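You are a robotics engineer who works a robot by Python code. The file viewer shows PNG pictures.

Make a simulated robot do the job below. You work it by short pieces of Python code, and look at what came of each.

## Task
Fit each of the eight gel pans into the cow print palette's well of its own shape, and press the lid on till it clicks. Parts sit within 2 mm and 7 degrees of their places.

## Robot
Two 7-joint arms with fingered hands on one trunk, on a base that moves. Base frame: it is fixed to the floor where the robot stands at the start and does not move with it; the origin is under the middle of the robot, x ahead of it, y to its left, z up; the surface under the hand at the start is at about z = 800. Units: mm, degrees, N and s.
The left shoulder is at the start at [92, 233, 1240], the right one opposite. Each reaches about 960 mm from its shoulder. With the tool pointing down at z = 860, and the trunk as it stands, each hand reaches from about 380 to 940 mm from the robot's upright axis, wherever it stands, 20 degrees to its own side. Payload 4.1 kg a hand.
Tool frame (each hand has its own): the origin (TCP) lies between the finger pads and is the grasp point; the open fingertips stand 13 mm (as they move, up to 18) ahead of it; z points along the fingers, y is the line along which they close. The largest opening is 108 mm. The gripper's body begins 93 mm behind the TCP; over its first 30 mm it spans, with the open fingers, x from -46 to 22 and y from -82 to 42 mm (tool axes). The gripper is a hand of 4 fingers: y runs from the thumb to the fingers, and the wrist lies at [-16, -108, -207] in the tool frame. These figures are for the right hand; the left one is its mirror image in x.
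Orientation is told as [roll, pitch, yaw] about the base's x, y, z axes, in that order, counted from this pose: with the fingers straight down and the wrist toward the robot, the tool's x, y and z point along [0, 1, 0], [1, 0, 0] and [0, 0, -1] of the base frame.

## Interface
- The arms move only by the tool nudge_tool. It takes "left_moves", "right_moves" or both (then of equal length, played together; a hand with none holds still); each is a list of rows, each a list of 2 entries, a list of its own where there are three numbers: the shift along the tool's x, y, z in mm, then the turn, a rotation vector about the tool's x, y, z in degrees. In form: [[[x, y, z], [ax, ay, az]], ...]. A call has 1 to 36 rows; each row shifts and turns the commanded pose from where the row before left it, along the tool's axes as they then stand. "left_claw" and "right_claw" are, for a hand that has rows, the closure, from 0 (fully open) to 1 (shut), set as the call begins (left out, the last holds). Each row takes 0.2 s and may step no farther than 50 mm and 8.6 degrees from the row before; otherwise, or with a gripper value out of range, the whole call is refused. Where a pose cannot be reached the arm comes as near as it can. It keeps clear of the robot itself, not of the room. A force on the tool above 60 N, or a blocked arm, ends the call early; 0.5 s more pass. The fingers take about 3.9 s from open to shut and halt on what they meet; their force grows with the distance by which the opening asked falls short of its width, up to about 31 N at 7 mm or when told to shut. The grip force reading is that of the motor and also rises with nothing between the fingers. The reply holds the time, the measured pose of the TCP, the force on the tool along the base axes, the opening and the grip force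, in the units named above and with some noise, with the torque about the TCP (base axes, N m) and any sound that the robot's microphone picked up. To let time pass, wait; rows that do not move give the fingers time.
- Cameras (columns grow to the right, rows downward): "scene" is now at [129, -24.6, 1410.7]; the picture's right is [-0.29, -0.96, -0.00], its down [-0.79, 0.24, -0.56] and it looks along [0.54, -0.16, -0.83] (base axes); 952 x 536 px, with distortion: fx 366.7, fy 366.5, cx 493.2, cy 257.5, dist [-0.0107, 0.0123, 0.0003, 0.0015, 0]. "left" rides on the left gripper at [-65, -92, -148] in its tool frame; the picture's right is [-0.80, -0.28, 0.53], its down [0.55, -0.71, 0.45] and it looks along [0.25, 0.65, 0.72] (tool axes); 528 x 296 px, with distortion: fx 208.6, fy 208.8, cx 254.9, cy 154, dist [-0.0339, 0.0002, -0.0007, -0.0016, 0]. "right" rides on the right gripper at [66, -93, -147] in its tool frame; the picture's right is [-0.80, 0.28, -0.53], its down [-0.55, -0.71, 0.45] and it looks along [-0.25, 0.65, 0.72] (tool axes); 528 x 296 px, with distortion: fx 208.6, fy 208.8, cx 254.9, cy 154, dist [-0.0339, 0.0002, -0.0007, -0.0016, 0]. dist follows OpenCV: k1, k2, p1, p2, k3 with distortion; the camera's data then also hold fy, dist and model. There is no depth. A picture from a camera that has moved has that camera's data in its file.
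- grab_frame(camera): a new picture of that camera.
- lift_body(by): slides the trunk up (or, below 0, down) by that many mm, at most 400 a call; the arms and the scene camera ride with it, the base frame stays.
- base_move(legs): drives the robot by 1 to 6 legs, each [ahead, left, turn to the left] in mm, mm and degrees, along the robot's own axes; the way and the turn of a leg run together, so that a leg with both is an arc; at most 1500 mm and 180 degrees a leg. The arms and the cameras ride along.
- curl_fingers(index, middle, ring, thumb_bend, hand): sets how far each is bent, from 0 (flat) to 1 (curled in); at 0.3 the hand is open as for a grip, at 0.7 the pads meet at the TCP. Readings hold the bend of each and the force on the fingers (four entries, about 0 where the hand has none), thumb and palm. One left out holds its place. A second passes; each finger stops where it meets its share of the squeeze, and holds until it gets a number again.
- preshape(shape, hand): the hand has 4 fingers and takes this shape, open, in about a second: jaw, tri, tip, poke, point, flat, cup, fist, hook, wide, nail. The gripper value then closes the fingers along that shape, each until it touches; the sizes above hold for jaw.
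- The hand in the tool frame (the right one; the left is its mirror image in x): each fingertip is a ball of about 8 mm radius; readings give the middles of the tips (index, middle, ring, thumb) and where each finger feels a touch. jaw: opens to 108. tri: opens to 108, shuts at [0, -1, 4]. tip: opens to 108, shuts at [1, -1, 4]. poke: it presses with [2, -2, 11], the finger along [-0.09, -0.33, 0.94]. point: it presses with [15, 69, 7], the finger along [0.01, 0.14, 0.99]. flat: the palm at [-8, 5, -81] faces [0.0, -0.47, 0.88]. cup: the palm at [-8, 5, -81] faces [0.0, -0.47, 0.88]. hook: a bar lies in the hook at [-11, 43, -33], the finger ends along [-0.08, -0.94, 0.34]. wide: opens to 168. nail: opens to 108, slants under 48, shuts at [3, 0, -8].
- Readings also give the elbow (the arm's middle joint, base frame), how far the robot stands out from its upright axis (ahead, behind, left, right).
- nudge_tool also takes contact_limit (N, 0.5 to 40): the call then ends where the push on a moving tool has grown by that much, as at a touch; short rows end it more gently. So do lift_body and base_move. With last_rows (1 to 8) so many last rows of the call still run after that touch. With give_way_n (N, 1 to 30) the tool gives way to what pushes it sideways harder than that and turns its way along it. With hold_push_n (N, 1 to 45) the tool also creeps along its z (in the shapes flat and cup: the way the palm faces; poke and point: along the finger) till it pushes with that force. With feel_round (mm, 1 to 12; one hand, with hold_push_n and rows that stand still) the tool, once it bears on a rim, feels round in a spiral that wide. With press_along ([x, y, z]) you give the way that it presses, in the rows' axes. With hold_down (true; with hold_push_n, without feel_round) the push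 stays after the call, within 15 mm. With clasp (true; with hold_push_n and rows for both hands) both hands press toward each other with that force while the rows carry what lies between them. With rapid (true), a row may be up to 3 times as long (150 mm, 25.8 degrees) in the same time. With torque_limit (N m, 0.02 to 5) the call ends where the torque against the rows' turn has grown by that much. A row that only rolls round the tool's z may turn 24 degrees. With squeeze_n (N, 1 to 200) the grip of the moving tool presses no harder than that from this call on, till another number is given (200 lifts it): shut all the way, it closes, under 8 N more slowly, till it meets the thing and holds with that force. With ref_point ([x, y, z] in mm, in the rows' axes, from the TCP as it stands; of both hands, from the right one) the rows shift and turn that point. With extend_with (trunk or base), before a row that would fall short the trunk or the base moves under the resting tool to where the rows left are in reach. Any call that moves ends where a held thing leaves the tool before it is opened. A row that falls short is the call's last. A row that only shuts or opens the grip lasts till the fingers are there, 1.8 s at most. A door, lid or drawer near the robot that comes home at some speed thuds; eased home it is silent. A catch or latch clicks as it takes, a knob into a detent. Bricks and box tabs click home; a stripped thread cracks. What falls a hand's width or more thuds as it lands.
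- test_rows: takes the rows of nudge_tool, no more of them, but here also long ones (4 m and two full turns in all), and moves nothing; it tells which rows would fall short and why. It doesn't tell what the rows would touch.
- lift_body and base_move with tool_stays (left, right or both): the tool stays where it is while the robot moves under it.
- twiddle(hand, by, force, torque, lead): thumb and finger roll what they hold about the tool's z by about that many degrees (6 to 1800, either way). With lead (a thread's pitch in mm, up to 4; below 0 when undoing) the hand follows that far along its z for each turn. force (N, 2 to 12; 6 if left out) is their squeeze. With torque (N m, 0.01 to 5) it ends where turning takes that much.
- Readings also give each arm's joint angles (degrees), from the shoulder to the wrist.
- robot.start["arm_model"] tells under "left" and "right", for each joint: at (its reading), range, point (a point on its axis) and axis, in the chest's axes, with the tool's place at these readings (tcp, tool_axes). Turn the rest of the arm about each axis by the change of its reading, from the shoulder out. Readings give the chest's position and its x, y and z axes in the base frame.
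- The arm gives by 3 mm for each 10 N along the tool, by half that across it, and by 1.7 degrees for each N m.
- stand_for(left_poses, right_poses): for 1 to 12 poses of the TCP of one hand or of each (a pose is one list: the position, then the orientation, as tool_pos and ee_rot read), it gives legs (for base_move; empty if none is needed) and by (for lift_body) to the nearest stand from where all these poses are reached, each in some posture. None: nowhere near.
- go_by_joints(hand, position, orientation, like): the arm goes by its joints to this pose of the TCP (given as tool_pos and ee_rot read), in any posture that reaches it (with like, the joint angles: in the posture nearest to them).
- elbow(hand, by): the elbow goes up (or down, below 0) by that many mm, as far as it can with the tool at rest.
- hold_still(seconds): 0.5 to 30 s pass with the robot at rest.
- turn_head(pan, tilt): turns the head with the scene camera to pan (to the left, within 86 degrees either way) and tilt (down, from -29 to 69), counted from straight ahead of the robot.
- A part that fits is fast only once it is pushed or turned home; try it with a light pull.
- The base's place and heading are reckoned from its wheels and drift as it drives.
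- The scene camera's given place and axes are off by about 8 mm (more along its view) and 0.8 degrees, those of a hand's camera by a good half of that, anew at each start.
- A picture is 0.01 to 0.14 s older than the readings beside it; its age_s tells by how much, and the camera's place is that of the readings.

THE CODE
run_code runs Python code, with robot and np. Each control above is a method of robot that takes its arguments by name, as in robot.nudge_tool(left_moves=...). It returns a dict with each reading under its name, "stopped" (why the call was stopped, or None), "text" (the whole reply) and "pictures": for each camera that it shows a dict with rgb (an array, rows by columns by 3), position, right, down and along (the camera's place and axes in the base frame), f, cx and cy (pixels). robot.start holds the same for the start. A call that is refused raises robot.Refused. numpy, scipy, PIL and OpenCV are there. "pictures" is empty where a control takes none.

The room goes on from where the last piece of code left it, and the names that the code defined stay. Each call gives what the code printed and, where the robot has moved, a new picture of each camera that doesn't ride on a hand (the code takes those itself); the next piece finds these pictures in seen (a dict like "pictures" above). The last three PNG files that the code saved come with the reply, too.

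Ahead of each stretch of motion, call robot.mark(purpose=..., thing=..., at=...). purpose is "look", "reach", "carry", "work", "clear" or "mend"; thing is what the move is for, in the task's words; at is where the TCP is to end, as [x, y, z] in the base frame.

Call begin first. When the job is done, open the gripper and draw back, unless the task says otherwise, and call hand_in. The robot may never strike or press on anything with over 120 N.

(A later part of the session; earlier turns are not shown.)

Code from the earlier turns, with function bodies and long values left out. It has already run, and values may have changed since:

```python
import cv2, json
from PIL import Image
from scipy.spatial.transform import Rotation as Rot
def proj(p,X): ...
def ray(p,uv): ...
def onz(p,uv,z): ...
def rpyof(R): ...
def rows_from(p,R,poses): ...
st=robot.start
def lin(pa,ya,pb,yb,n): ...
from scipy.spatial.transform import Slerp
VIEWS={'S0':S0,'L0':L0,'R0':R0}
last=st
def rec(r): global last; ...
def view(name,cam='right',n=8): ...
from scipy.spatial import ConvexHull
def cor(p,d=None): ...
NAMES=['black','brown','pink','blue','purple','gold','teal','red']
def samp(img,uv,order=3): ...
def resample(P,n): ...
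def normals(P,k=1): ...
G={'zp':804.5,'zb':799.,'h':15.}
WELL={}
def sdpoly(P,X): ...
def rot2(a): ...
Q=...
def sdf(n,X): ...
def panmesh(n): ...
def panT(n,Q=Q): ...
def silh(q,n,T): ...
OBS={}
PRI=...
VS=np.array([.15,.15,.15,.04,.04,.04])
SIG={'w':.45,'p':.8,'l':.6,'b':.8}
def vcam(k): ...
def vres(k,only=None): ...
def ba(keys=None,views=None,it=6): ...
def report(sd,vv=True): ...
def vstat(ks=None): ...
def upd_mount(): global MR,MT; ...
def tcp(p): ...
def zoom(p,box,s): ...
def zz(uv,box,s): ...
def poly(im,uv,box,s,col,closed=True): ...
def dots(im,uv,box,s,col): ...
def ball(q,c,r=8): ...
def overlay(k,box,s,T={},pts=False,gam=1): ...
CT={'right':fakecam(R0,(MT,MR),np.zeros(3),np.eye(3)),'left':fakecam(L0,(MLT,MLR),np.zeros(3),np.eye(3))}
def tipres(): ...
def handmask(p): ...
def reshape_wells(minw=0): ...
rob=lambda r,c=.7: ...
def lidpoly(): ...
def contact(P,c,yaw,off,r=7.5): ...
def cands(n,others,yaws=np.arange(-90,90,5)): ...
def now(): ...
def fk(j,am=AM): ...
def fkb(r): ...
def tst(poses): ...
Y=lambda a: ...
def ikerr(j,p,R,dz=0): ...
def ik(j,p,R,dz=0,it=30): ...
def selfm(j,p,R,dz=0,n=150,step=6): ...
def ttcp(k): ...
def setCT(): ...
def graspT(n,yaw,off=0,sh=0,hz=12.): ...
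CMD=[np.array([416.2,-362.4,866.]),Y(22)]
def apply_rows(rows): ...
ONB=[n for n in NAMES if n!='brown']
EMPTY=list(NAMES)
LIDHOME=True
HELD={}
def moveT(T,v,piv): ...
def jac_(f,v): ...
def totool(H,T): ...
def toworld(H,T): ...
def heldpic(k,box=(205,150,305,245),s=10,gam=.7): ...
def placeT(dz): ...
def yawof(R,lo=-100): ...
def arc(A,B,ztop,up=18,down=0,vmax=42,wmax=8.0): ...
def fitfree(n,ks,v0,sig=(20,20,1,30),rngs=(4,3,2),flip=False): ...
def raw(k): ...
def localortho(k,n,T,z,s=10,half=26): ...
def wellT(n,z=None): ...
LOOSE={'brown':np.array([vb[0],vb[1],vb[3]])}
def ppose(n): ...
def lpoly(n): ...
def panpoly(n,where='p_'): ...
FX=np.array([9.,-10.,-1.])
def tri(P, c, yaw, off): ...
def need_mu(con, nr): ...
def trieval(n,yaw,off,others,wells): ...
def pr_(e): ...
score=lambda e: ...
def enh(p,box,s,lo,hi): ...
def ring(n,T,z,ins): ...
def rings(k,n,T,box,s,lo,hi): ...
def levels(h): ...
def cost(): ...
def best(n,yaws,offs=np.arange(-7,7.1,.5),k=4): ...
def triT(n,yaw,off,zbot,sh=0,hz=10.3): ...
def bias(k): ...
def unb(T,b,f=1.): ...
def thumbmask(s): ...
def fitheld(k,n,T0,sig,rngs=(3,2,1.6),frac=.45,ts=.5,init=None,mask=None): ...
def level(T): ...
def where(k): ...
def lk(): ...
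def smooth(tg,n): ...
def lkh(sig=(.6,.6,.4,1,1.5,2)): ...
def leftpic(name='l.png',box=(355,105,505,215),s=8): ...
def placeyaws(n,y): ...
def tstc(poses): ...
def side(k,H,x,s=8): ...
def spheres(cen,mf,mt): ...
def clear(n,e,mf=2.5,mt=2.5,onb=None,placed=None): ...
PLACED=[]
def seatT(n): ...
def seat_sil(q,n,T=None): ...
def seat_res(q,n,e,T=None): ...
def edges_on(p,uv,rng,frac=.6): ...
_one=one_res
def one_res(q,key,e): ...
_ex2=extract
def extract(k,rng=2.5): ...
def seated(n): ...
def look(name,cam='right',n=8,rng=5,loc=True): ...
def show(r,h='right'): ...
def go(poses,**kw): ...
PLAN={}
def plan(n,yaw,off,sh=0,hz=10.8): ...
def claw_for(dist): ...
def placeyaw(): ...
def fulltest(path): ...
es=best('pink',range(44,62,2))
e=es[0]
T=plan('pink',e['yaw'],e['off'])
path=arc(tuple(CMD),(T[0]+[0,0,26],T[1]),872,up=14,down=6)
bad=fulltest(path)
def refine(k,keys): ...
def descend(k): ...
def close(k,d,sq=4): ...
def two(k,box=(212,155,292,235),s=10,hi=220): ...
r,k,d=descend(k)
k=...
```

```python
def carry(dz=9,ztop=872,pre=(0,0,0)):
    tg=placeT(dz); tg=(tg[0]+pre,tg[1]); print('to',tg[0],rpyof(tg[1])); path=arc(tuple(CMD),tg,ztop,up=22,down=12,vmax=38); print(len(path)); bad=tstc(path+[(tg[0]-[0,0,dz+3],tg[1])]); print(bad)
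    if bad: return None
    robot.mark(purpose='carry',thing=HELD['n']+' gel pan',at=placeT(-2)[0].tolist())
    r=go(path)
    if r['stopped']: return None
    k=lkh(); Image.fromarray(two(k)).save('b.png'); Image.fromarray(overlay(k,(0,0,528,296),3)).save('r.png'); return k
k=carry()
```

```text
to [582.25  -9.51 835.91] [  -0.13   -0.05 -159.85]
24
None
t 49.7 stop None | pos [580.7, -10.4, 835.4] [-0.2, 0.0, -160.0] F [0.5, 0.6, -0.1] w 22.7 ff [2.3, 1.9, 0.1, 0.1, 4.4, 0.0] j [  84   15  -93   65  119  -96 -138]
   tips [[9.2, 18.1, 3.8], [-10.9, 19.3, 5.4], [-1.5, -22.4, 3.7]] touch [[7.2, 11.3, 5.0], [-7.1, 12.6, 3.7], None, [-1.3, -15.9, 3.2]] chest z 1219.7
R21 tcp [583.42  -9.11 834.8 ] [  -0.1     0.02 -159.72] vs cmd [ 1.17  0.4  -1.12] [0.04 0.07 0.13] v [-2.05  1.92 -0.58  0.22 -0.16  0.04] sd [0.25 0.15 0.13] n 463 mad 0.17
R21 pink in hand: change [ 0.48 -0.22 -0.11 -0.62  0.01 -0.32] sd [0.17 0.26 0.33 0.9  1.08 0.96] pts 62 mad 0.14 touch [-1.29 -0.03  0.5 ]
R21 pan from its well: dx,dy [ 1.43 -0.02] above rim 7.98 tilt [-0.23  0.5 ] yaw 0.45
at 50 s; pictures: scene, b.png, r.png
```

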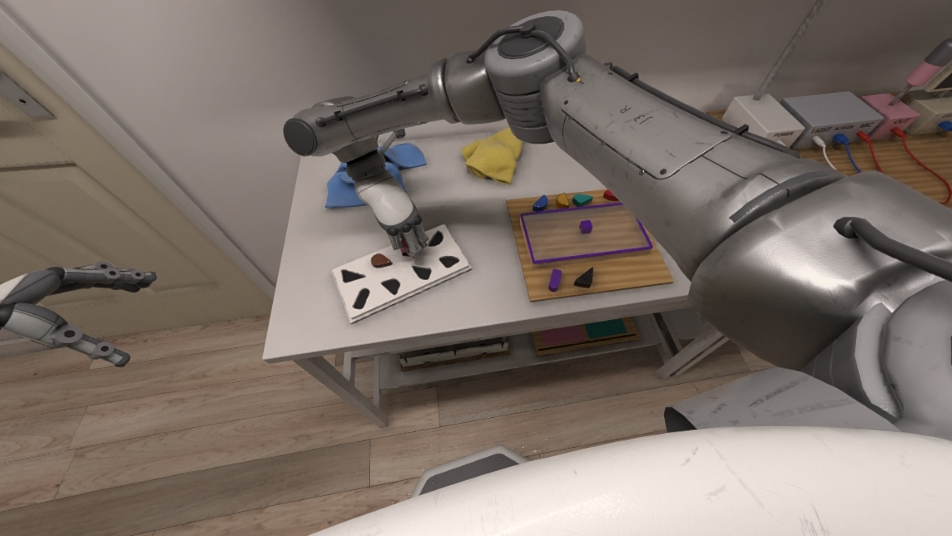

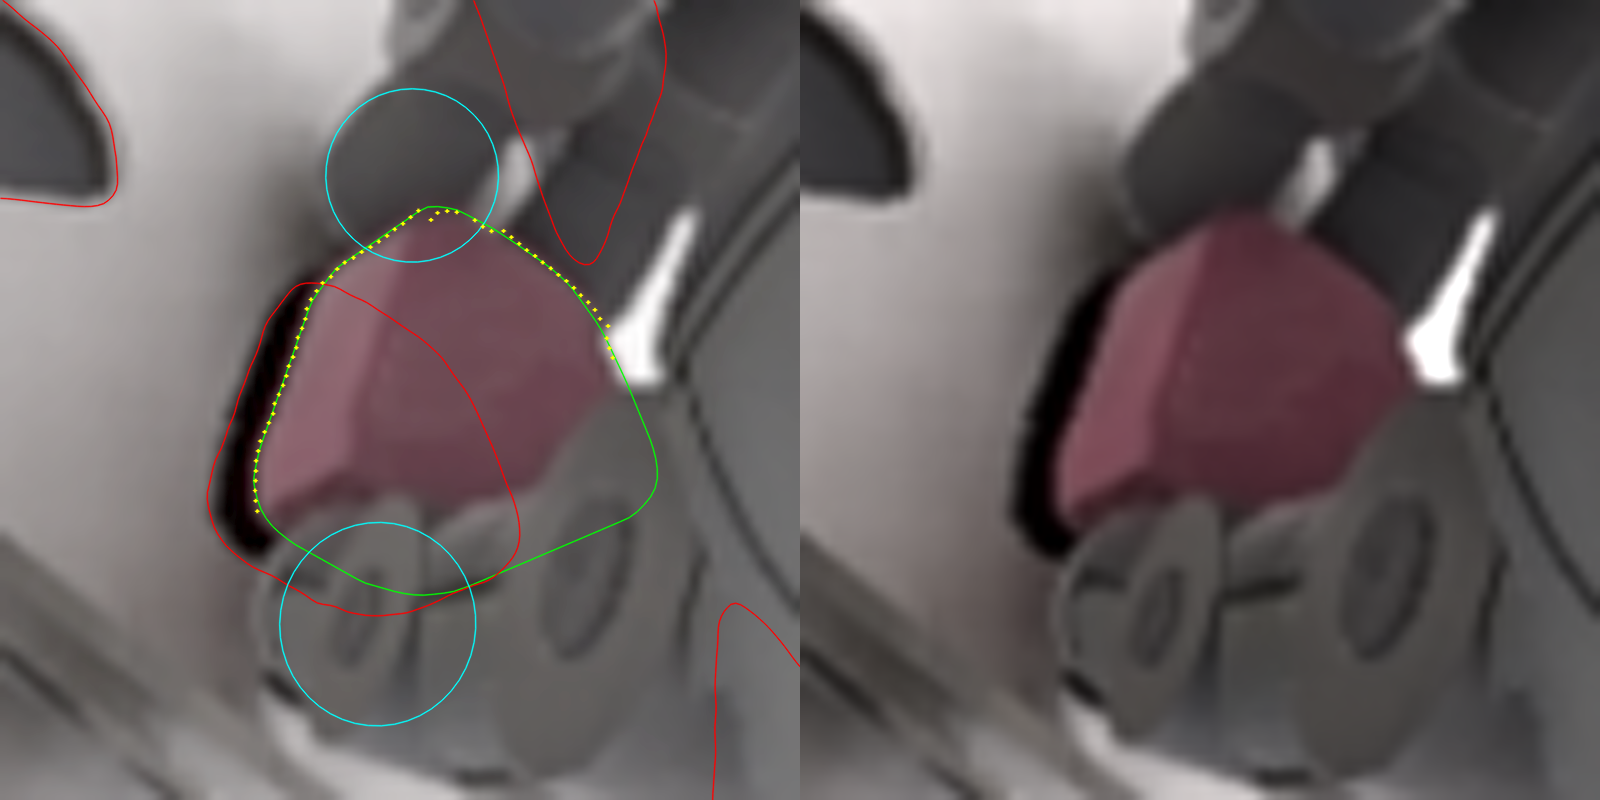

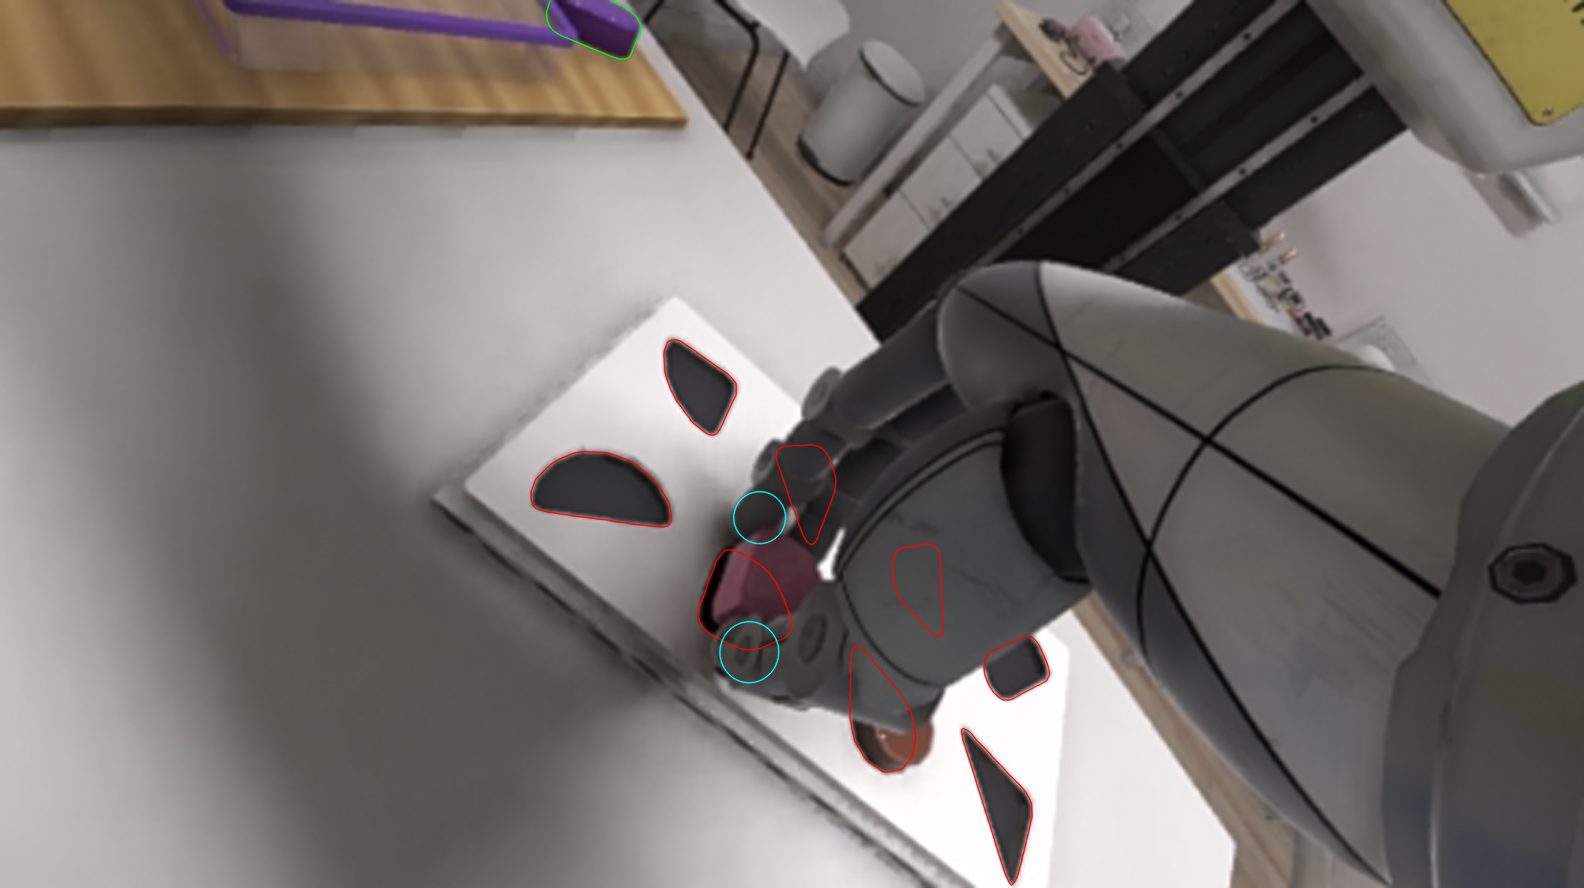

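```python
def resync(k,b):
    # after a stop by touch the commanded height is where the tool got
    CMD[0][2]=ttcp(k)[0][2]-b[0][2]
def lower(k,dz,n=3,lim=3):
    b=bias(k); tg=unb(placeT(dz),b); z0=CMD[0][2]; ps=[]
    for u,w in zip(np.linspace(0,1,n+1)[1:],np.minimum(1,np.linspace(0,1,n+1)[1:]*1.6)):
        p=CMD[0]+(tg[0]-CMD[0])*[w,w,u]; ps.append((p,Slerp([0,1],Rot.from_matrix([CMD[1],tg[1]]))(w).as_matrix()))
    r=go(ps,contact_limit=lim); k=lk()
    if r['stopped']: resync(k,b)
    where(k); Image.fromarray(two(k)).save('b.png'); return k
k=lower(k,-.2,4)
```

```text
t 51.0 stop None | pos [580.9, -11.2, 827.8] [-0.4, 0.6, -160.4] F [0.4, -0.5, 1.0] w 24.1 ff [2.8, 1.9, 0.1, 0.0, 4.4, 0.0] j [  84   15  -93   66  118  -94 -137]
   tips [[9.2, 18.1, 3.8], [-10.9, 19.3, 5.4], [-1.5, -22.4, 3.7]] touch [[8.3, 13.4, 5.1], [-7.8, 12.6, 3.7], None, [-0.6, -14.9, 2.9]] chest z 1219.7
R22 tcp [582.52 -10.35 826.43] [  -0.36    0.72 -160.3 ] vs cmd [ 1.85 -0.81 -1.28] [-0.18  0.22 -0.  ] v [-1.71  1.55 -1.39  0.09 -0.06  0.02] sd [0.24 0.15 0.14] n 459 mad 0.14
R22 pan from its well: dx,dy [ 0.7  -1.15] above rim -0.35 tilt [ 0.26 -0.07] yaw -0.13
at 51 s; pictures: scene, b.png
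```

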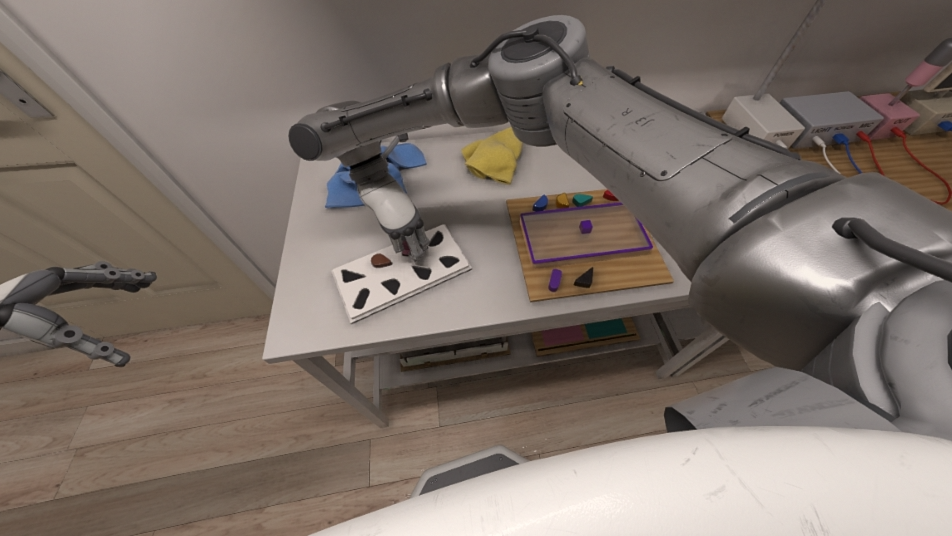

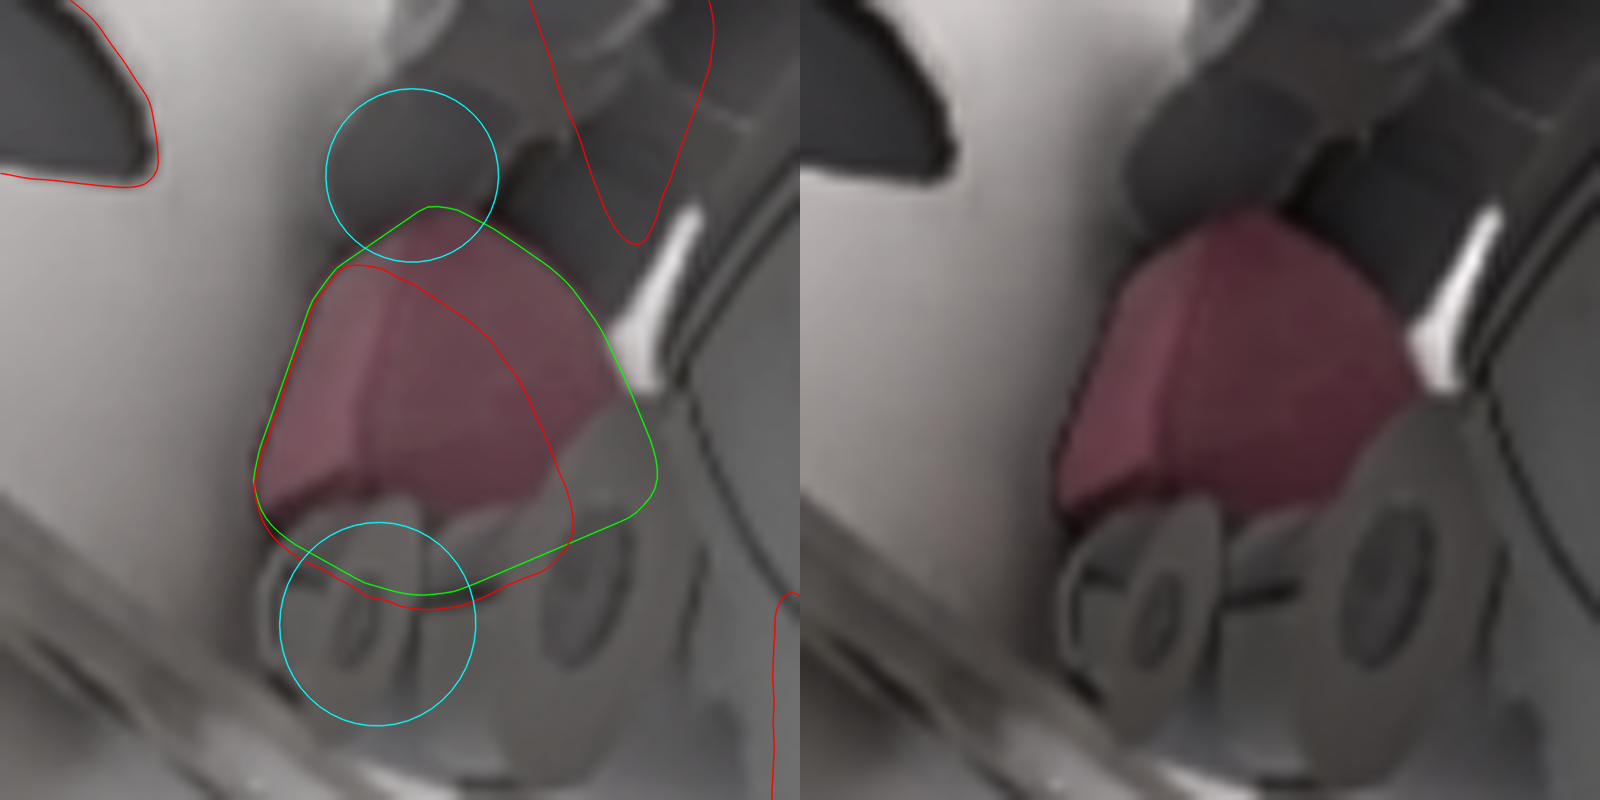

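```python
def offs(k): W=toworld(ttcp(k),HELD['T']); return W[0][:2]-Q['w_'+HELD['n']][:2]
def seatpic(k,n,box=(212,155,292,235),s=10):
    im=zoom(VIEWS[k],box,s); im=((im/255.)**.7*255).astype(np.uint8); q=vcam(k); poly(im,seat_sil(q,n),box,s,(0,255,0)); poly(im,proj(q,ring(n,seatT(n),G['h']-1.5,0)),box,s,(0,255,255)); return np.hstack([im,enh(VIEWS[k],box,s,0,220)])
def release(extra=8):
    n=HELD['n']; t=np.array(last['right_fingertips']); d=max(t[0,1],t[1,1])-t[3,1]
    robot.mark(purpose='clear',thing=n+' gel pan',at=(CMD[0]+[0,0,35]).tolist())
    r=go([tuple(CMD)]*2,right_claw=claw_for(d+extra)); HELD.clear(); EMPTY.remove(n); k=lk(); seated(n)
    Image.fromarray(seatpic(k,n)).save('a.png'); leftpic(); return k
k=lower(k,-.6,2)
if np.linalg.norm(offs(k))<.85: k=release()
```

```text
t 52.1 stop stopped in row 2 (right hand): the force on the tool changed by as much as was asked; the commanded pose now lies on the row's line, as far along as the tool got | pos [579.1, -11.0, 827.4] [-0.4, 0.6, -160.4] F [0.2, -1.0, 0.5] w 23.1 ff [3.0, 1.9, 0.0, 0.1, 4.3, 0.0] j [  84   15  -93   65  118  -95 -137]
   tips [[9.2, 18.1, 3.8], [-10.9, 19.3, 5.4], [-1.5, -22.4, 3.7]] touch [[7.1, 12.4, 5.7], [-8.2, 12.8, 3.6], None, [-0.6, -15.3, 3.3]] chest z 1219.7
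R23 tcp [581.9   -8.61 826.33] [  -0.22    0.55 -160.31] vs cmd [ 1.91 -0.28 -1.15] [-0.27  0.21 -0.14] v [-1.62  0.53 -0.97  0.11 -0.05 -0.07] sd [0.25 0.15 0.15] n 454 mad 0.15
R23 pan from its well: dx,dy [0.06 0.55] above rim -0.47 tilt [0.07 0.04] yaw -0.14
t 54.2 stop None | pos [579.0, -10.1, 828.2] [-0.4, 0.6, -160.4] F [-0.04, 0.12, 0.3] w 31.0 ff [0.1, 0.0, 0.0, 0.0, 0.0, 0.0] j [  84   15  -93   66  118  -95 -137]
   tips [[9.6, 22.9, 4.0], [-9.2, 23.9, 5.4], [-1.7, -24.8, 2.9]] touch None chest z 1219.7
R24 tcp [581.43  -9.18 826.28] [  -0.25    0.56 -160.3 ] vs cmd [ 1.44 -0.85 -1.33] [-0.29  0.22 -0.13] v [-2.87  2.07  0.16  0.12 -0.07  0.07] sd [0.24 0.15 0.14] n 466 mad 0.15
at 54 s; pictures: scene, b.png, a.png, l.png
```

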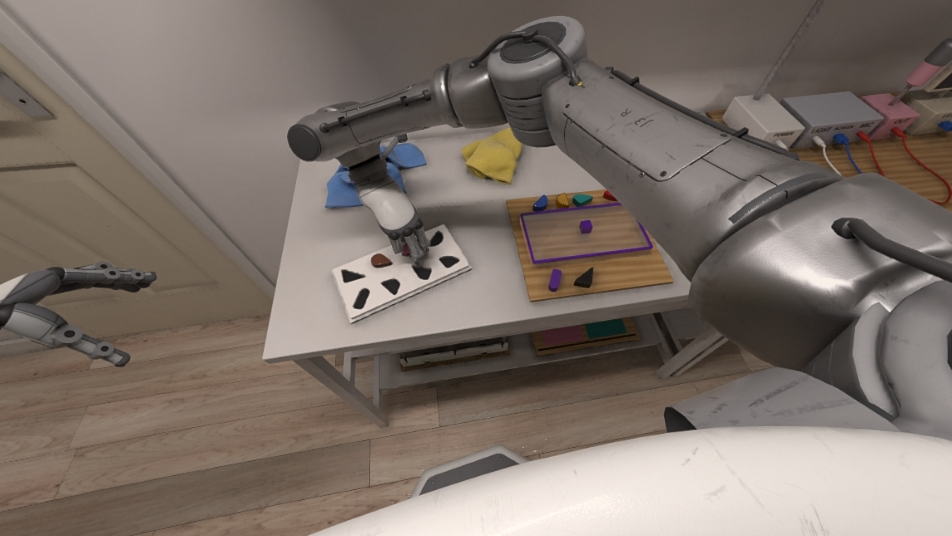

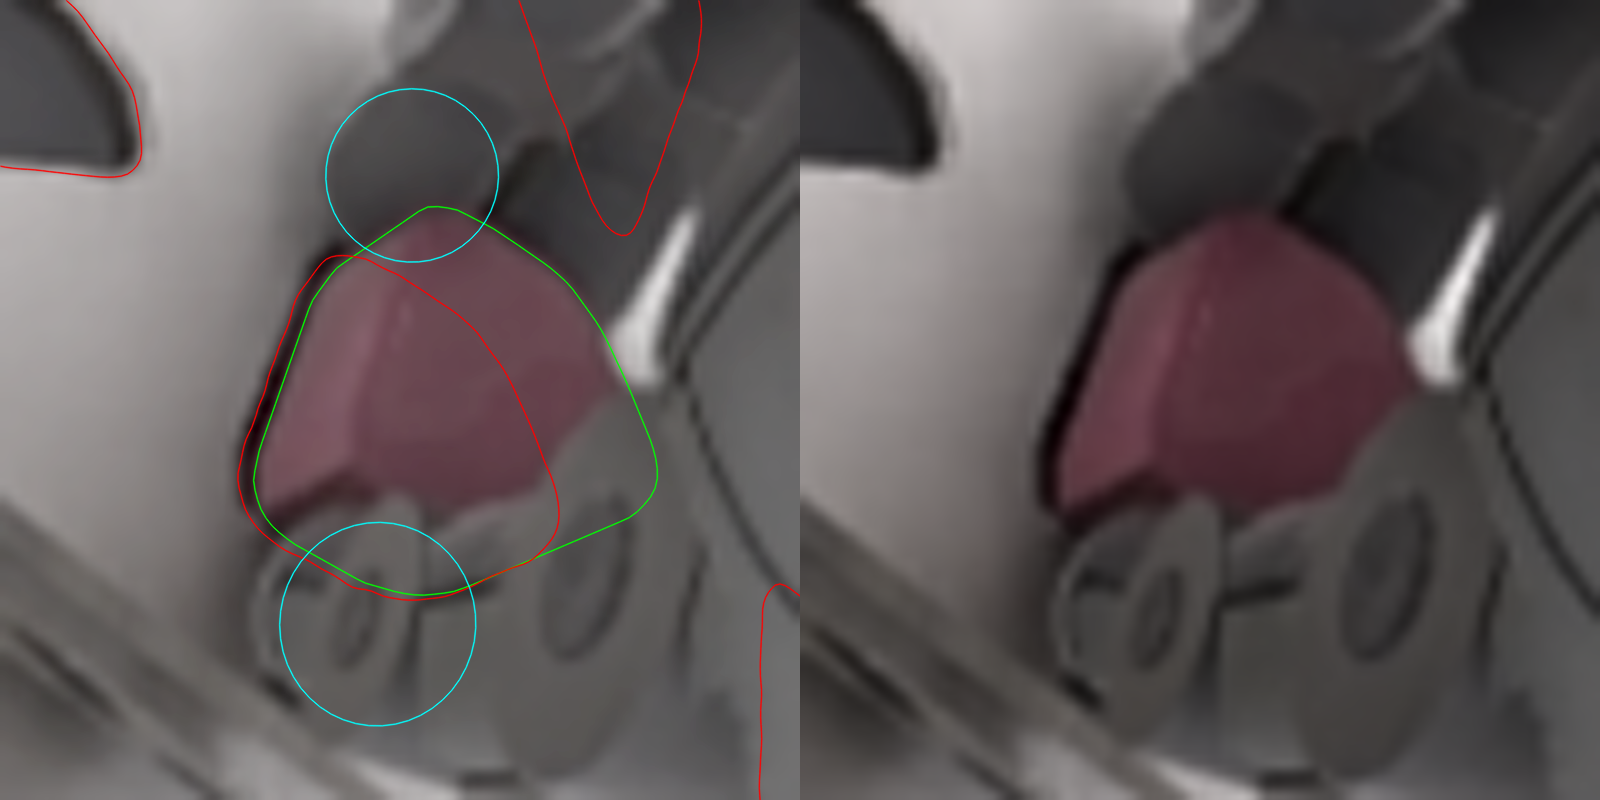

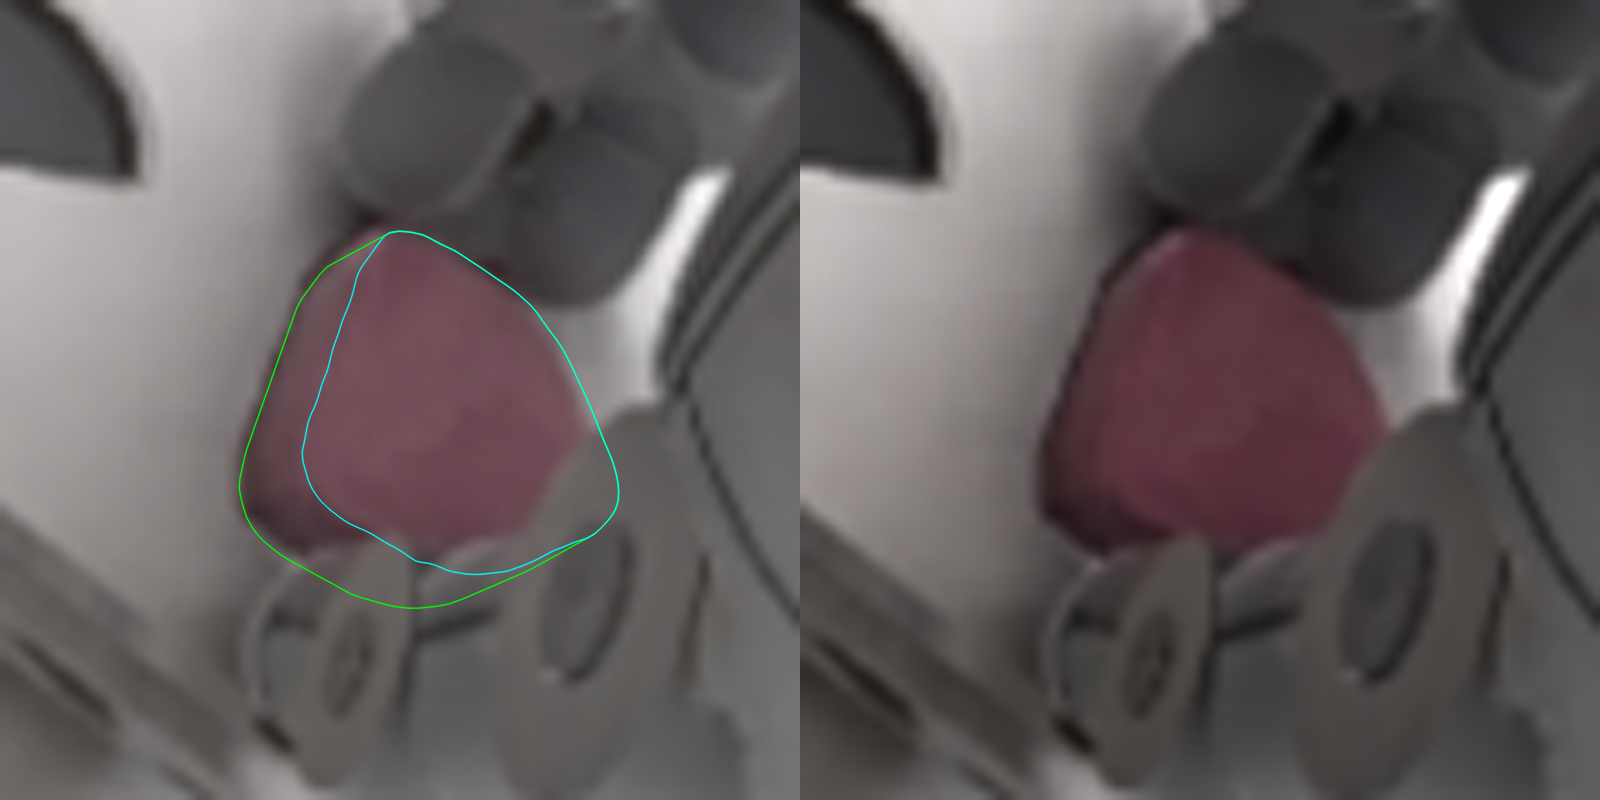

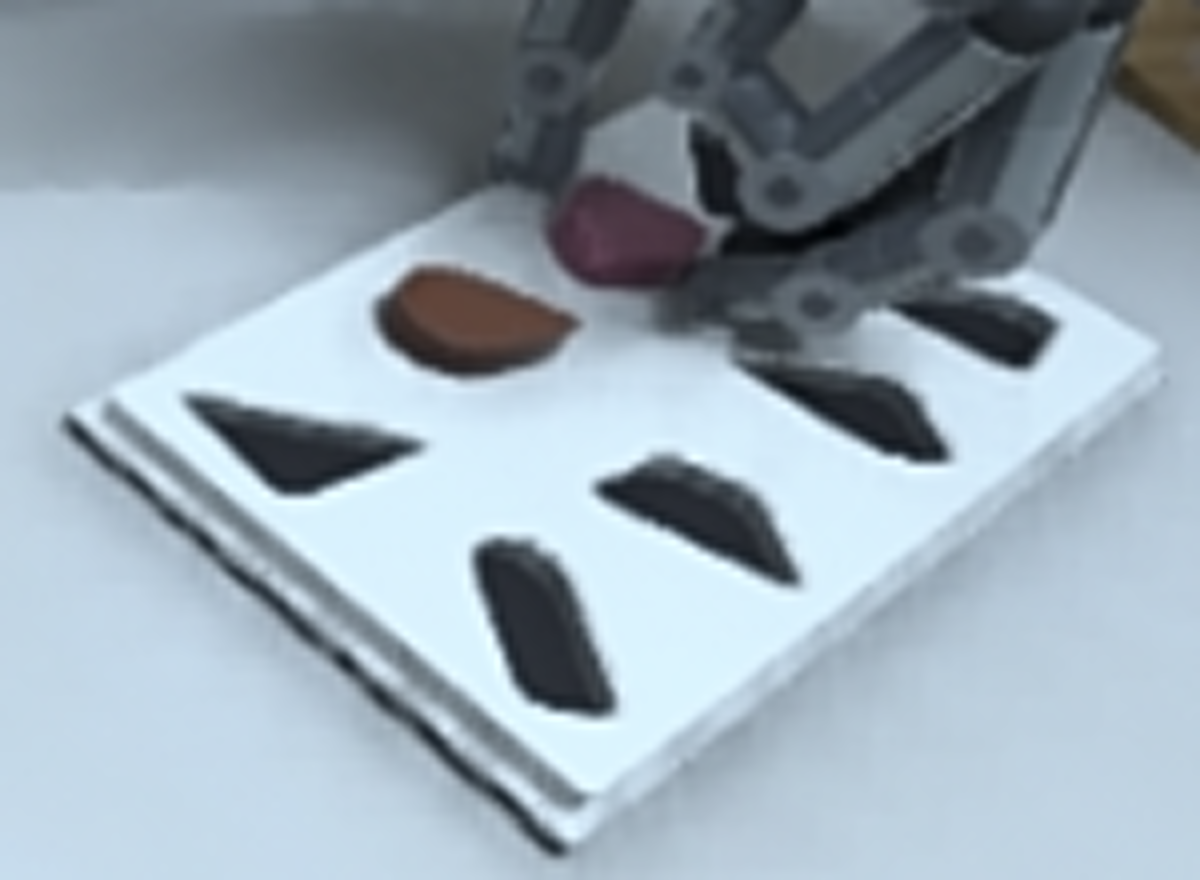

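```python
def approach(n,yaws,sh=0,hz=12.2,offs_=np.arange(-7,7.1,.5),ztop=872,hov=26,**kw):
    es=best(n,yaws,offs_,k=2); e=es[0]; T=plan(n,e['yaw'],e['off'],sh,hz); print(clear(n,e,3.5+sh,3.5-sh,placed=PLACED))
    path=arc(tuple(CMD),(T[0]+[0,0,hov],T[1]),ztop,up=14,down=6); bad=fulltest(path); print(len(path),bad)
    if bad: return None
    robot.mark(purpose='reach',thing=n+' gel pan',at=T[0].tolist())
    r=go(path,**kw); k=lk(); print('to go',T[0]-ttcp(k)[0]); Image.fromarray(overlay(k,(0,0,528,296),3)).save('r.png'); return k
def descend(k,extra=None):
    n=PLAN['n']; refine(k,['p_'+n]); T=plan(n,PLAN['yaw'],PLAN['off'],PLAN['sh'],PLAN['hz']); b=bias(k); tg=unb(T,b); kw={} if extra is None else dict(right_claw=claw_for(PLAN['e']['w']+13+extra))
    r=go([(tg[0]+[0,0,17],tg[1]),(tg[0]+[0,0,7],tg[1]),tg],contact_limit=3.5,**kw); k=lk()
    if r['stopped']: resync(k,b)
    d=T[1].T@(T[0]-ttcp(k)[0]); print('left to go (tool axes)',d); return r,k,d
k=approach('purple',range(229,240),offs_=np.arange(-3,1.1,.5))
```

```text
yaw  235 off  1.0 mu  0.8 worst  6.7 ang [-1. -1.  1.] dy  0.0 w 18.3 lid 20.6 pan 12.5 black well 52.8 brown
  yaw  235 off  0.5 mu  1.3 worst  8.3 ang [-1. -0.  1.] dy  0.0 w 18.3 lid 20.6 pan 12.5 black well 52.8 brown
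purple grasp [ 431.11 -249.92  822.62] mu 1 7 [-1. -1.  1.] dy 0.0 centres apart 31.3
{'black': (5.3, 47.3)}
11 None
t 56.8 stop None | pos [431.4, -253.1, 846.5] [-0.4, 0.4, -125.1] F [0.2, -0.3, -0.1] w 31.4 ff [0.0, 0.1, 0.0, 0.0, 0.0, 0.0] j [  84   53 -106  129   95  -90 -145]
   tips [[10.1, 24.7, 3.9], [-9.2, 23.9, 5.4], [-1.7, -24.8, 2.9]] touch None chest z 1212.4
R25 tcp [ 430.83 -249.23  846.32] [  -0.01    0.48 -125.07] vs cmd [-0.28  0.69 -2.3 ] [-0.01  0.48 -0.07] v [-0.01  2.6  -0.66 -0.   -0.23  0.18] sd [0.19 0.17 0.11] n 613 mad 0.18
to go [  0.28  -0.69 -23.7 ]
at 57 s; pictures: scene, r.png
```

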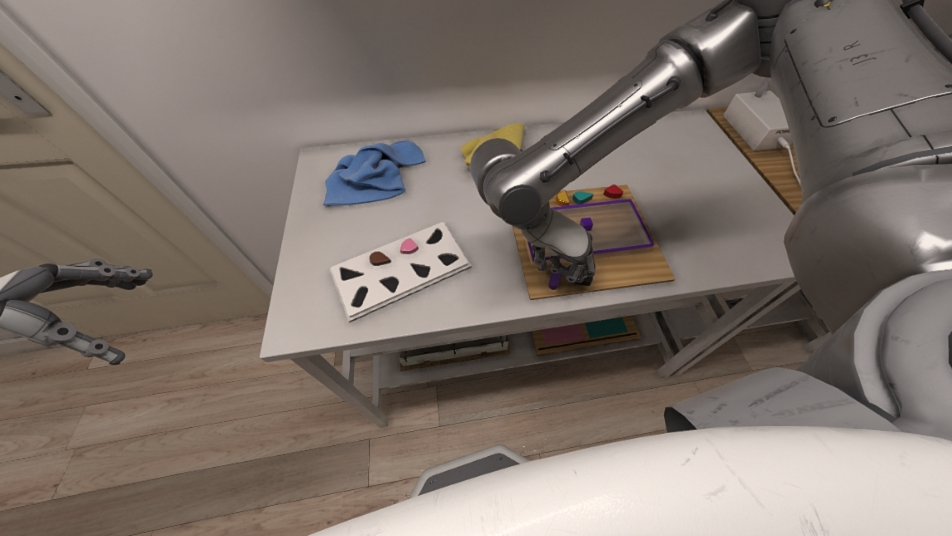

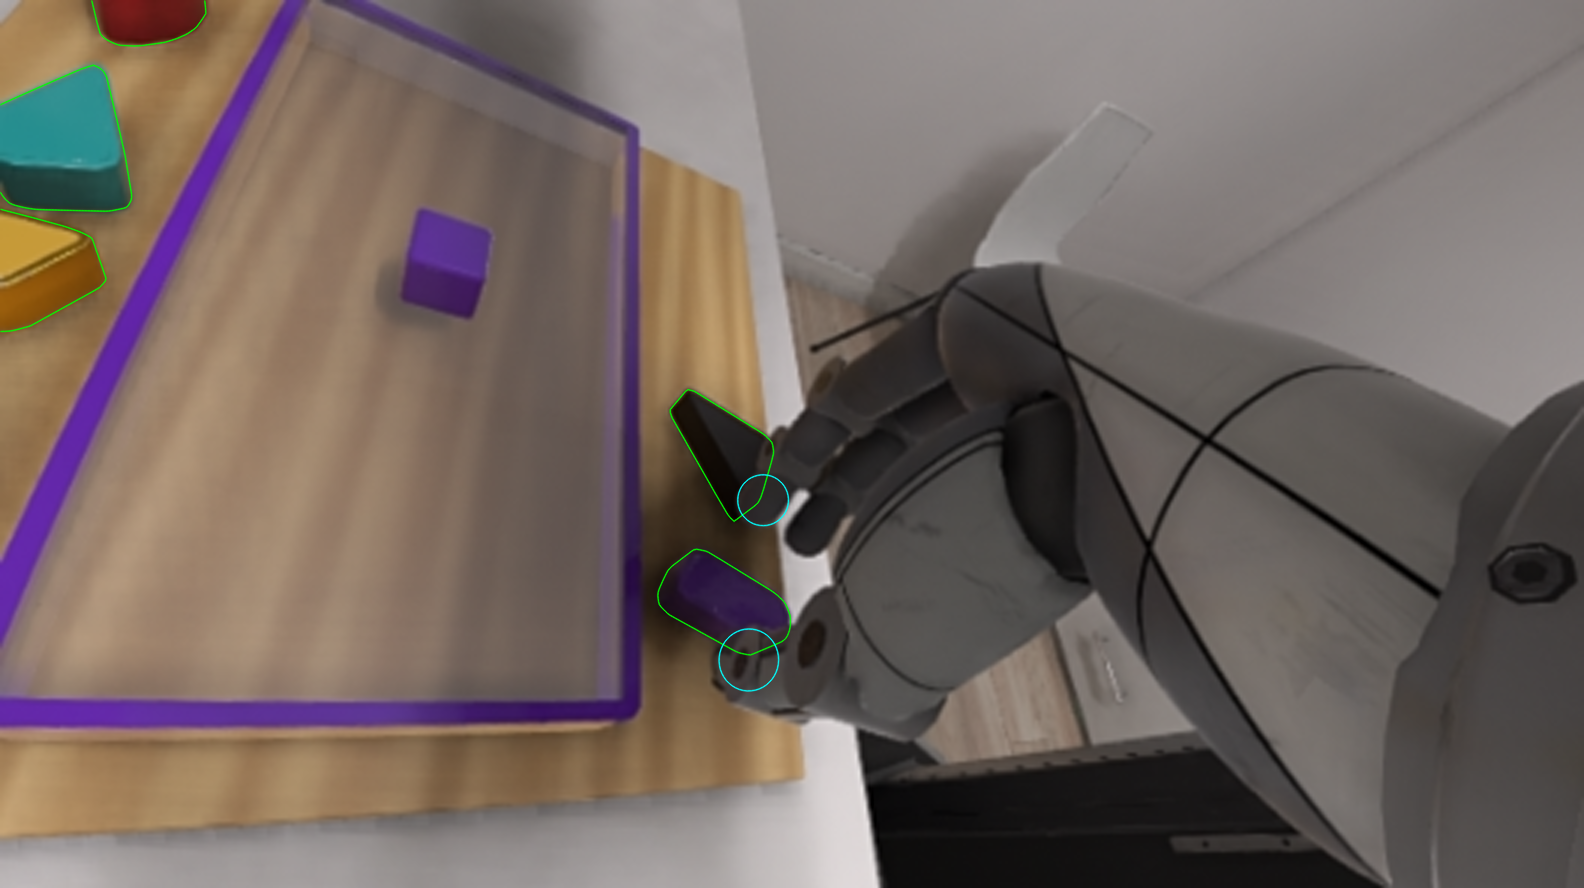

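```python
r,k,d=descend(k,8.5)
if not r['stopped'] and np.abs(d).max()<3:
    k=close(k,d); Image.fromarray(two(k,hi=130)).save('b.png')
```

```text
purple grasp [ 431.1  -249.92  822.62] mu 1 7 [-1. -1.  1.] dy -0.0 centres apart 31.3
t 58.4 stop None | pos [429.7, -254.3, 823.6] [-0.1, -0.2, -125.0] F [0.7, 0.2, 0.5] w 25.4 ff [0.1, 0.1, 0.1, 0.1, 0.1, 0.0] j [  82   51 -108  127   92  -89 -144]
   tips [[10.2, 18.8, 4.2], [-9.1, 19.6, 4.3], [-0.3, -19.5, 2.4]] touch None chest z 1212.4
R26 tcp [ 429.24 -249.87  822.71] [   0.18   -0.03 -125.09] vs cmd [-2.14  0.75 -2.21] [ 0.17  0.45 -0.16] v [ 0.24  1.23 -1.04  0.05 -0.32  0.14] sd [0.2  0.18 0.12] n 407 mad 0.15
left to go (tool axes) [ 1.56 -1.02  0.09]
t 59.7 stop None | pos [430.3, -253.0, 823.1] [-0.1, -0.2, -125.0] F [-0.2, 0.13, 0.59] w 15.9 ff [2.1, 1.5, 0.1, 0.0, 3.9, 0.0] j [  82   51 -108  127   92  -89 -145]
   tips [[10.9, 13.2, 4.9], [-8.9, 14.5, 3.9], [0.2, -16.6, 2.8]] touch [[9.0, 7.5, 4.6], [-9.5, 8.3, 4.4], None, [0.0, -10.4, 3.0]] chest z 1212.4
R27 tcp [ 430.66 -249.96  822.81] [   0.19   -0.08 -125.11] vs cmd [-2.21  0.69 -2.1 ] [ 0.18  0.39 -0.18] v [-0.04  1.65 -1.    0.02 -0.29  0.21] sd [0.19 0.17 0.12] n 426 mad 0.16
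R27 purple in hand: change [ 0.74 -1.68  0.    0.13 -0.13 -3.1 ] sd [0.14 0.21 0.24 0.5  0.48 1.01] pts 53 mad 0.23 touch [ 0.29  0.02 -0.2 ]
pan in hand [-0.13 -1.56 16.19]
at 60 s; pictures: scene, b.png
```

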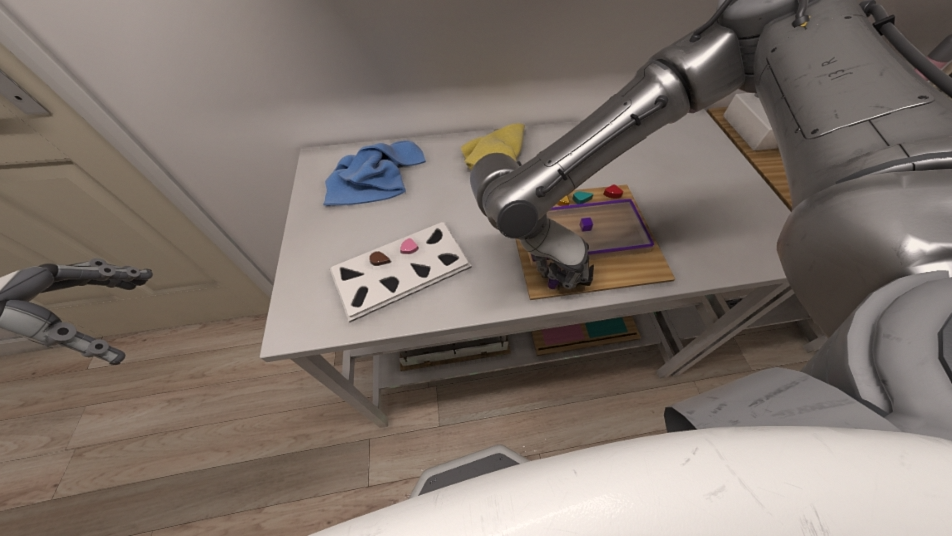

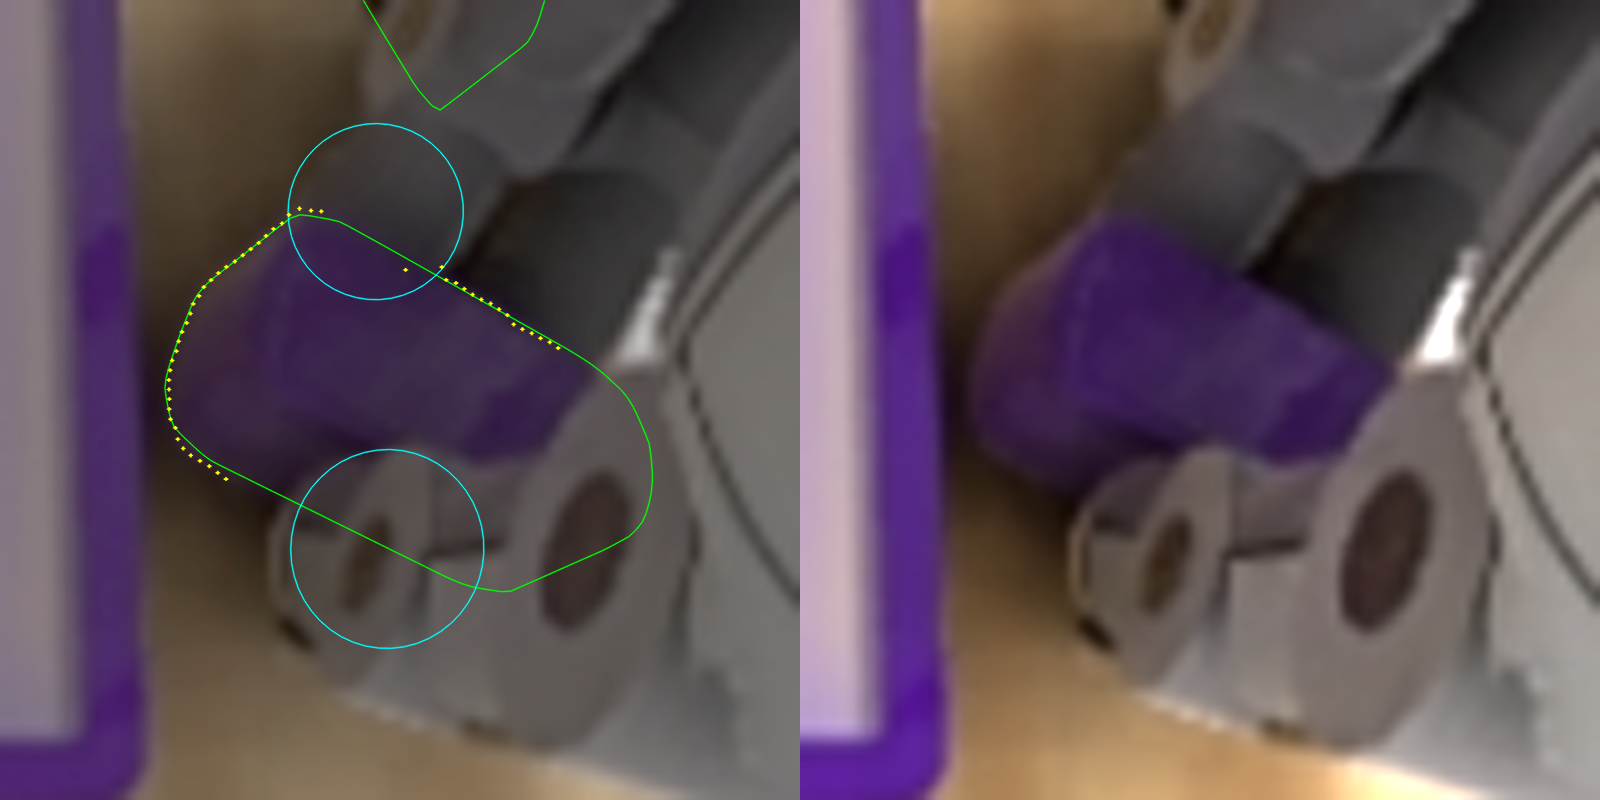

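```python
k=carry(ztop=868,pre=(-2,1.5,1))
```

```text
to [500.61 100.15 839.  ] [ 0.33 -0.2  57.44]
27
None
t 65.6 stop None | pos [499.7, 95.1, 837.8] [0.4, -0.2, 57.5] F [-0.3, 0.0, 0.3] w 14.5 ff [2.4, 1.4, 0.1, 0.0, 3.7, 0.0] j [ 65  32 -91 116  30 -53  57]
   tips [[10.9, 13.2, 4.9], [-8.9, 14.5, 3.9], [0.2, -16.6, 2.8]] touch [[9.9, 6.7, 5.0], [-10.4, 7.6, 3.6], None, [0.4, -10.7, 3.4]] chest z 1222.3
R28 tcp [506.2   97.06 838.1 ] [ 0.42 -0.22 57.44] vs cmd [ 5.59 -3.09 -0.89] [ 0.09 -0.02  0.  ] v [4.27 0.69 3.69 0.02 0.02 0.03] sd [0.26 0.28 0.28] n 229 mad 0.18
R28 purple in hand: change [-0.16 -0.51 -0.09  0.42  0.4  -1.16] sd [0.16 0.25 0.33 0.94 1.07 0.93] pts 64 mad 0.2 touch [ 0.23 -0.4  -0.46]
R28 pan from its well: dx,dy [ 3.33 -2.14] above rim 9.2 tilt [-0.07  0.62] yaw 1.17
at 66 s; pictures: scene, b.png, r.png
```

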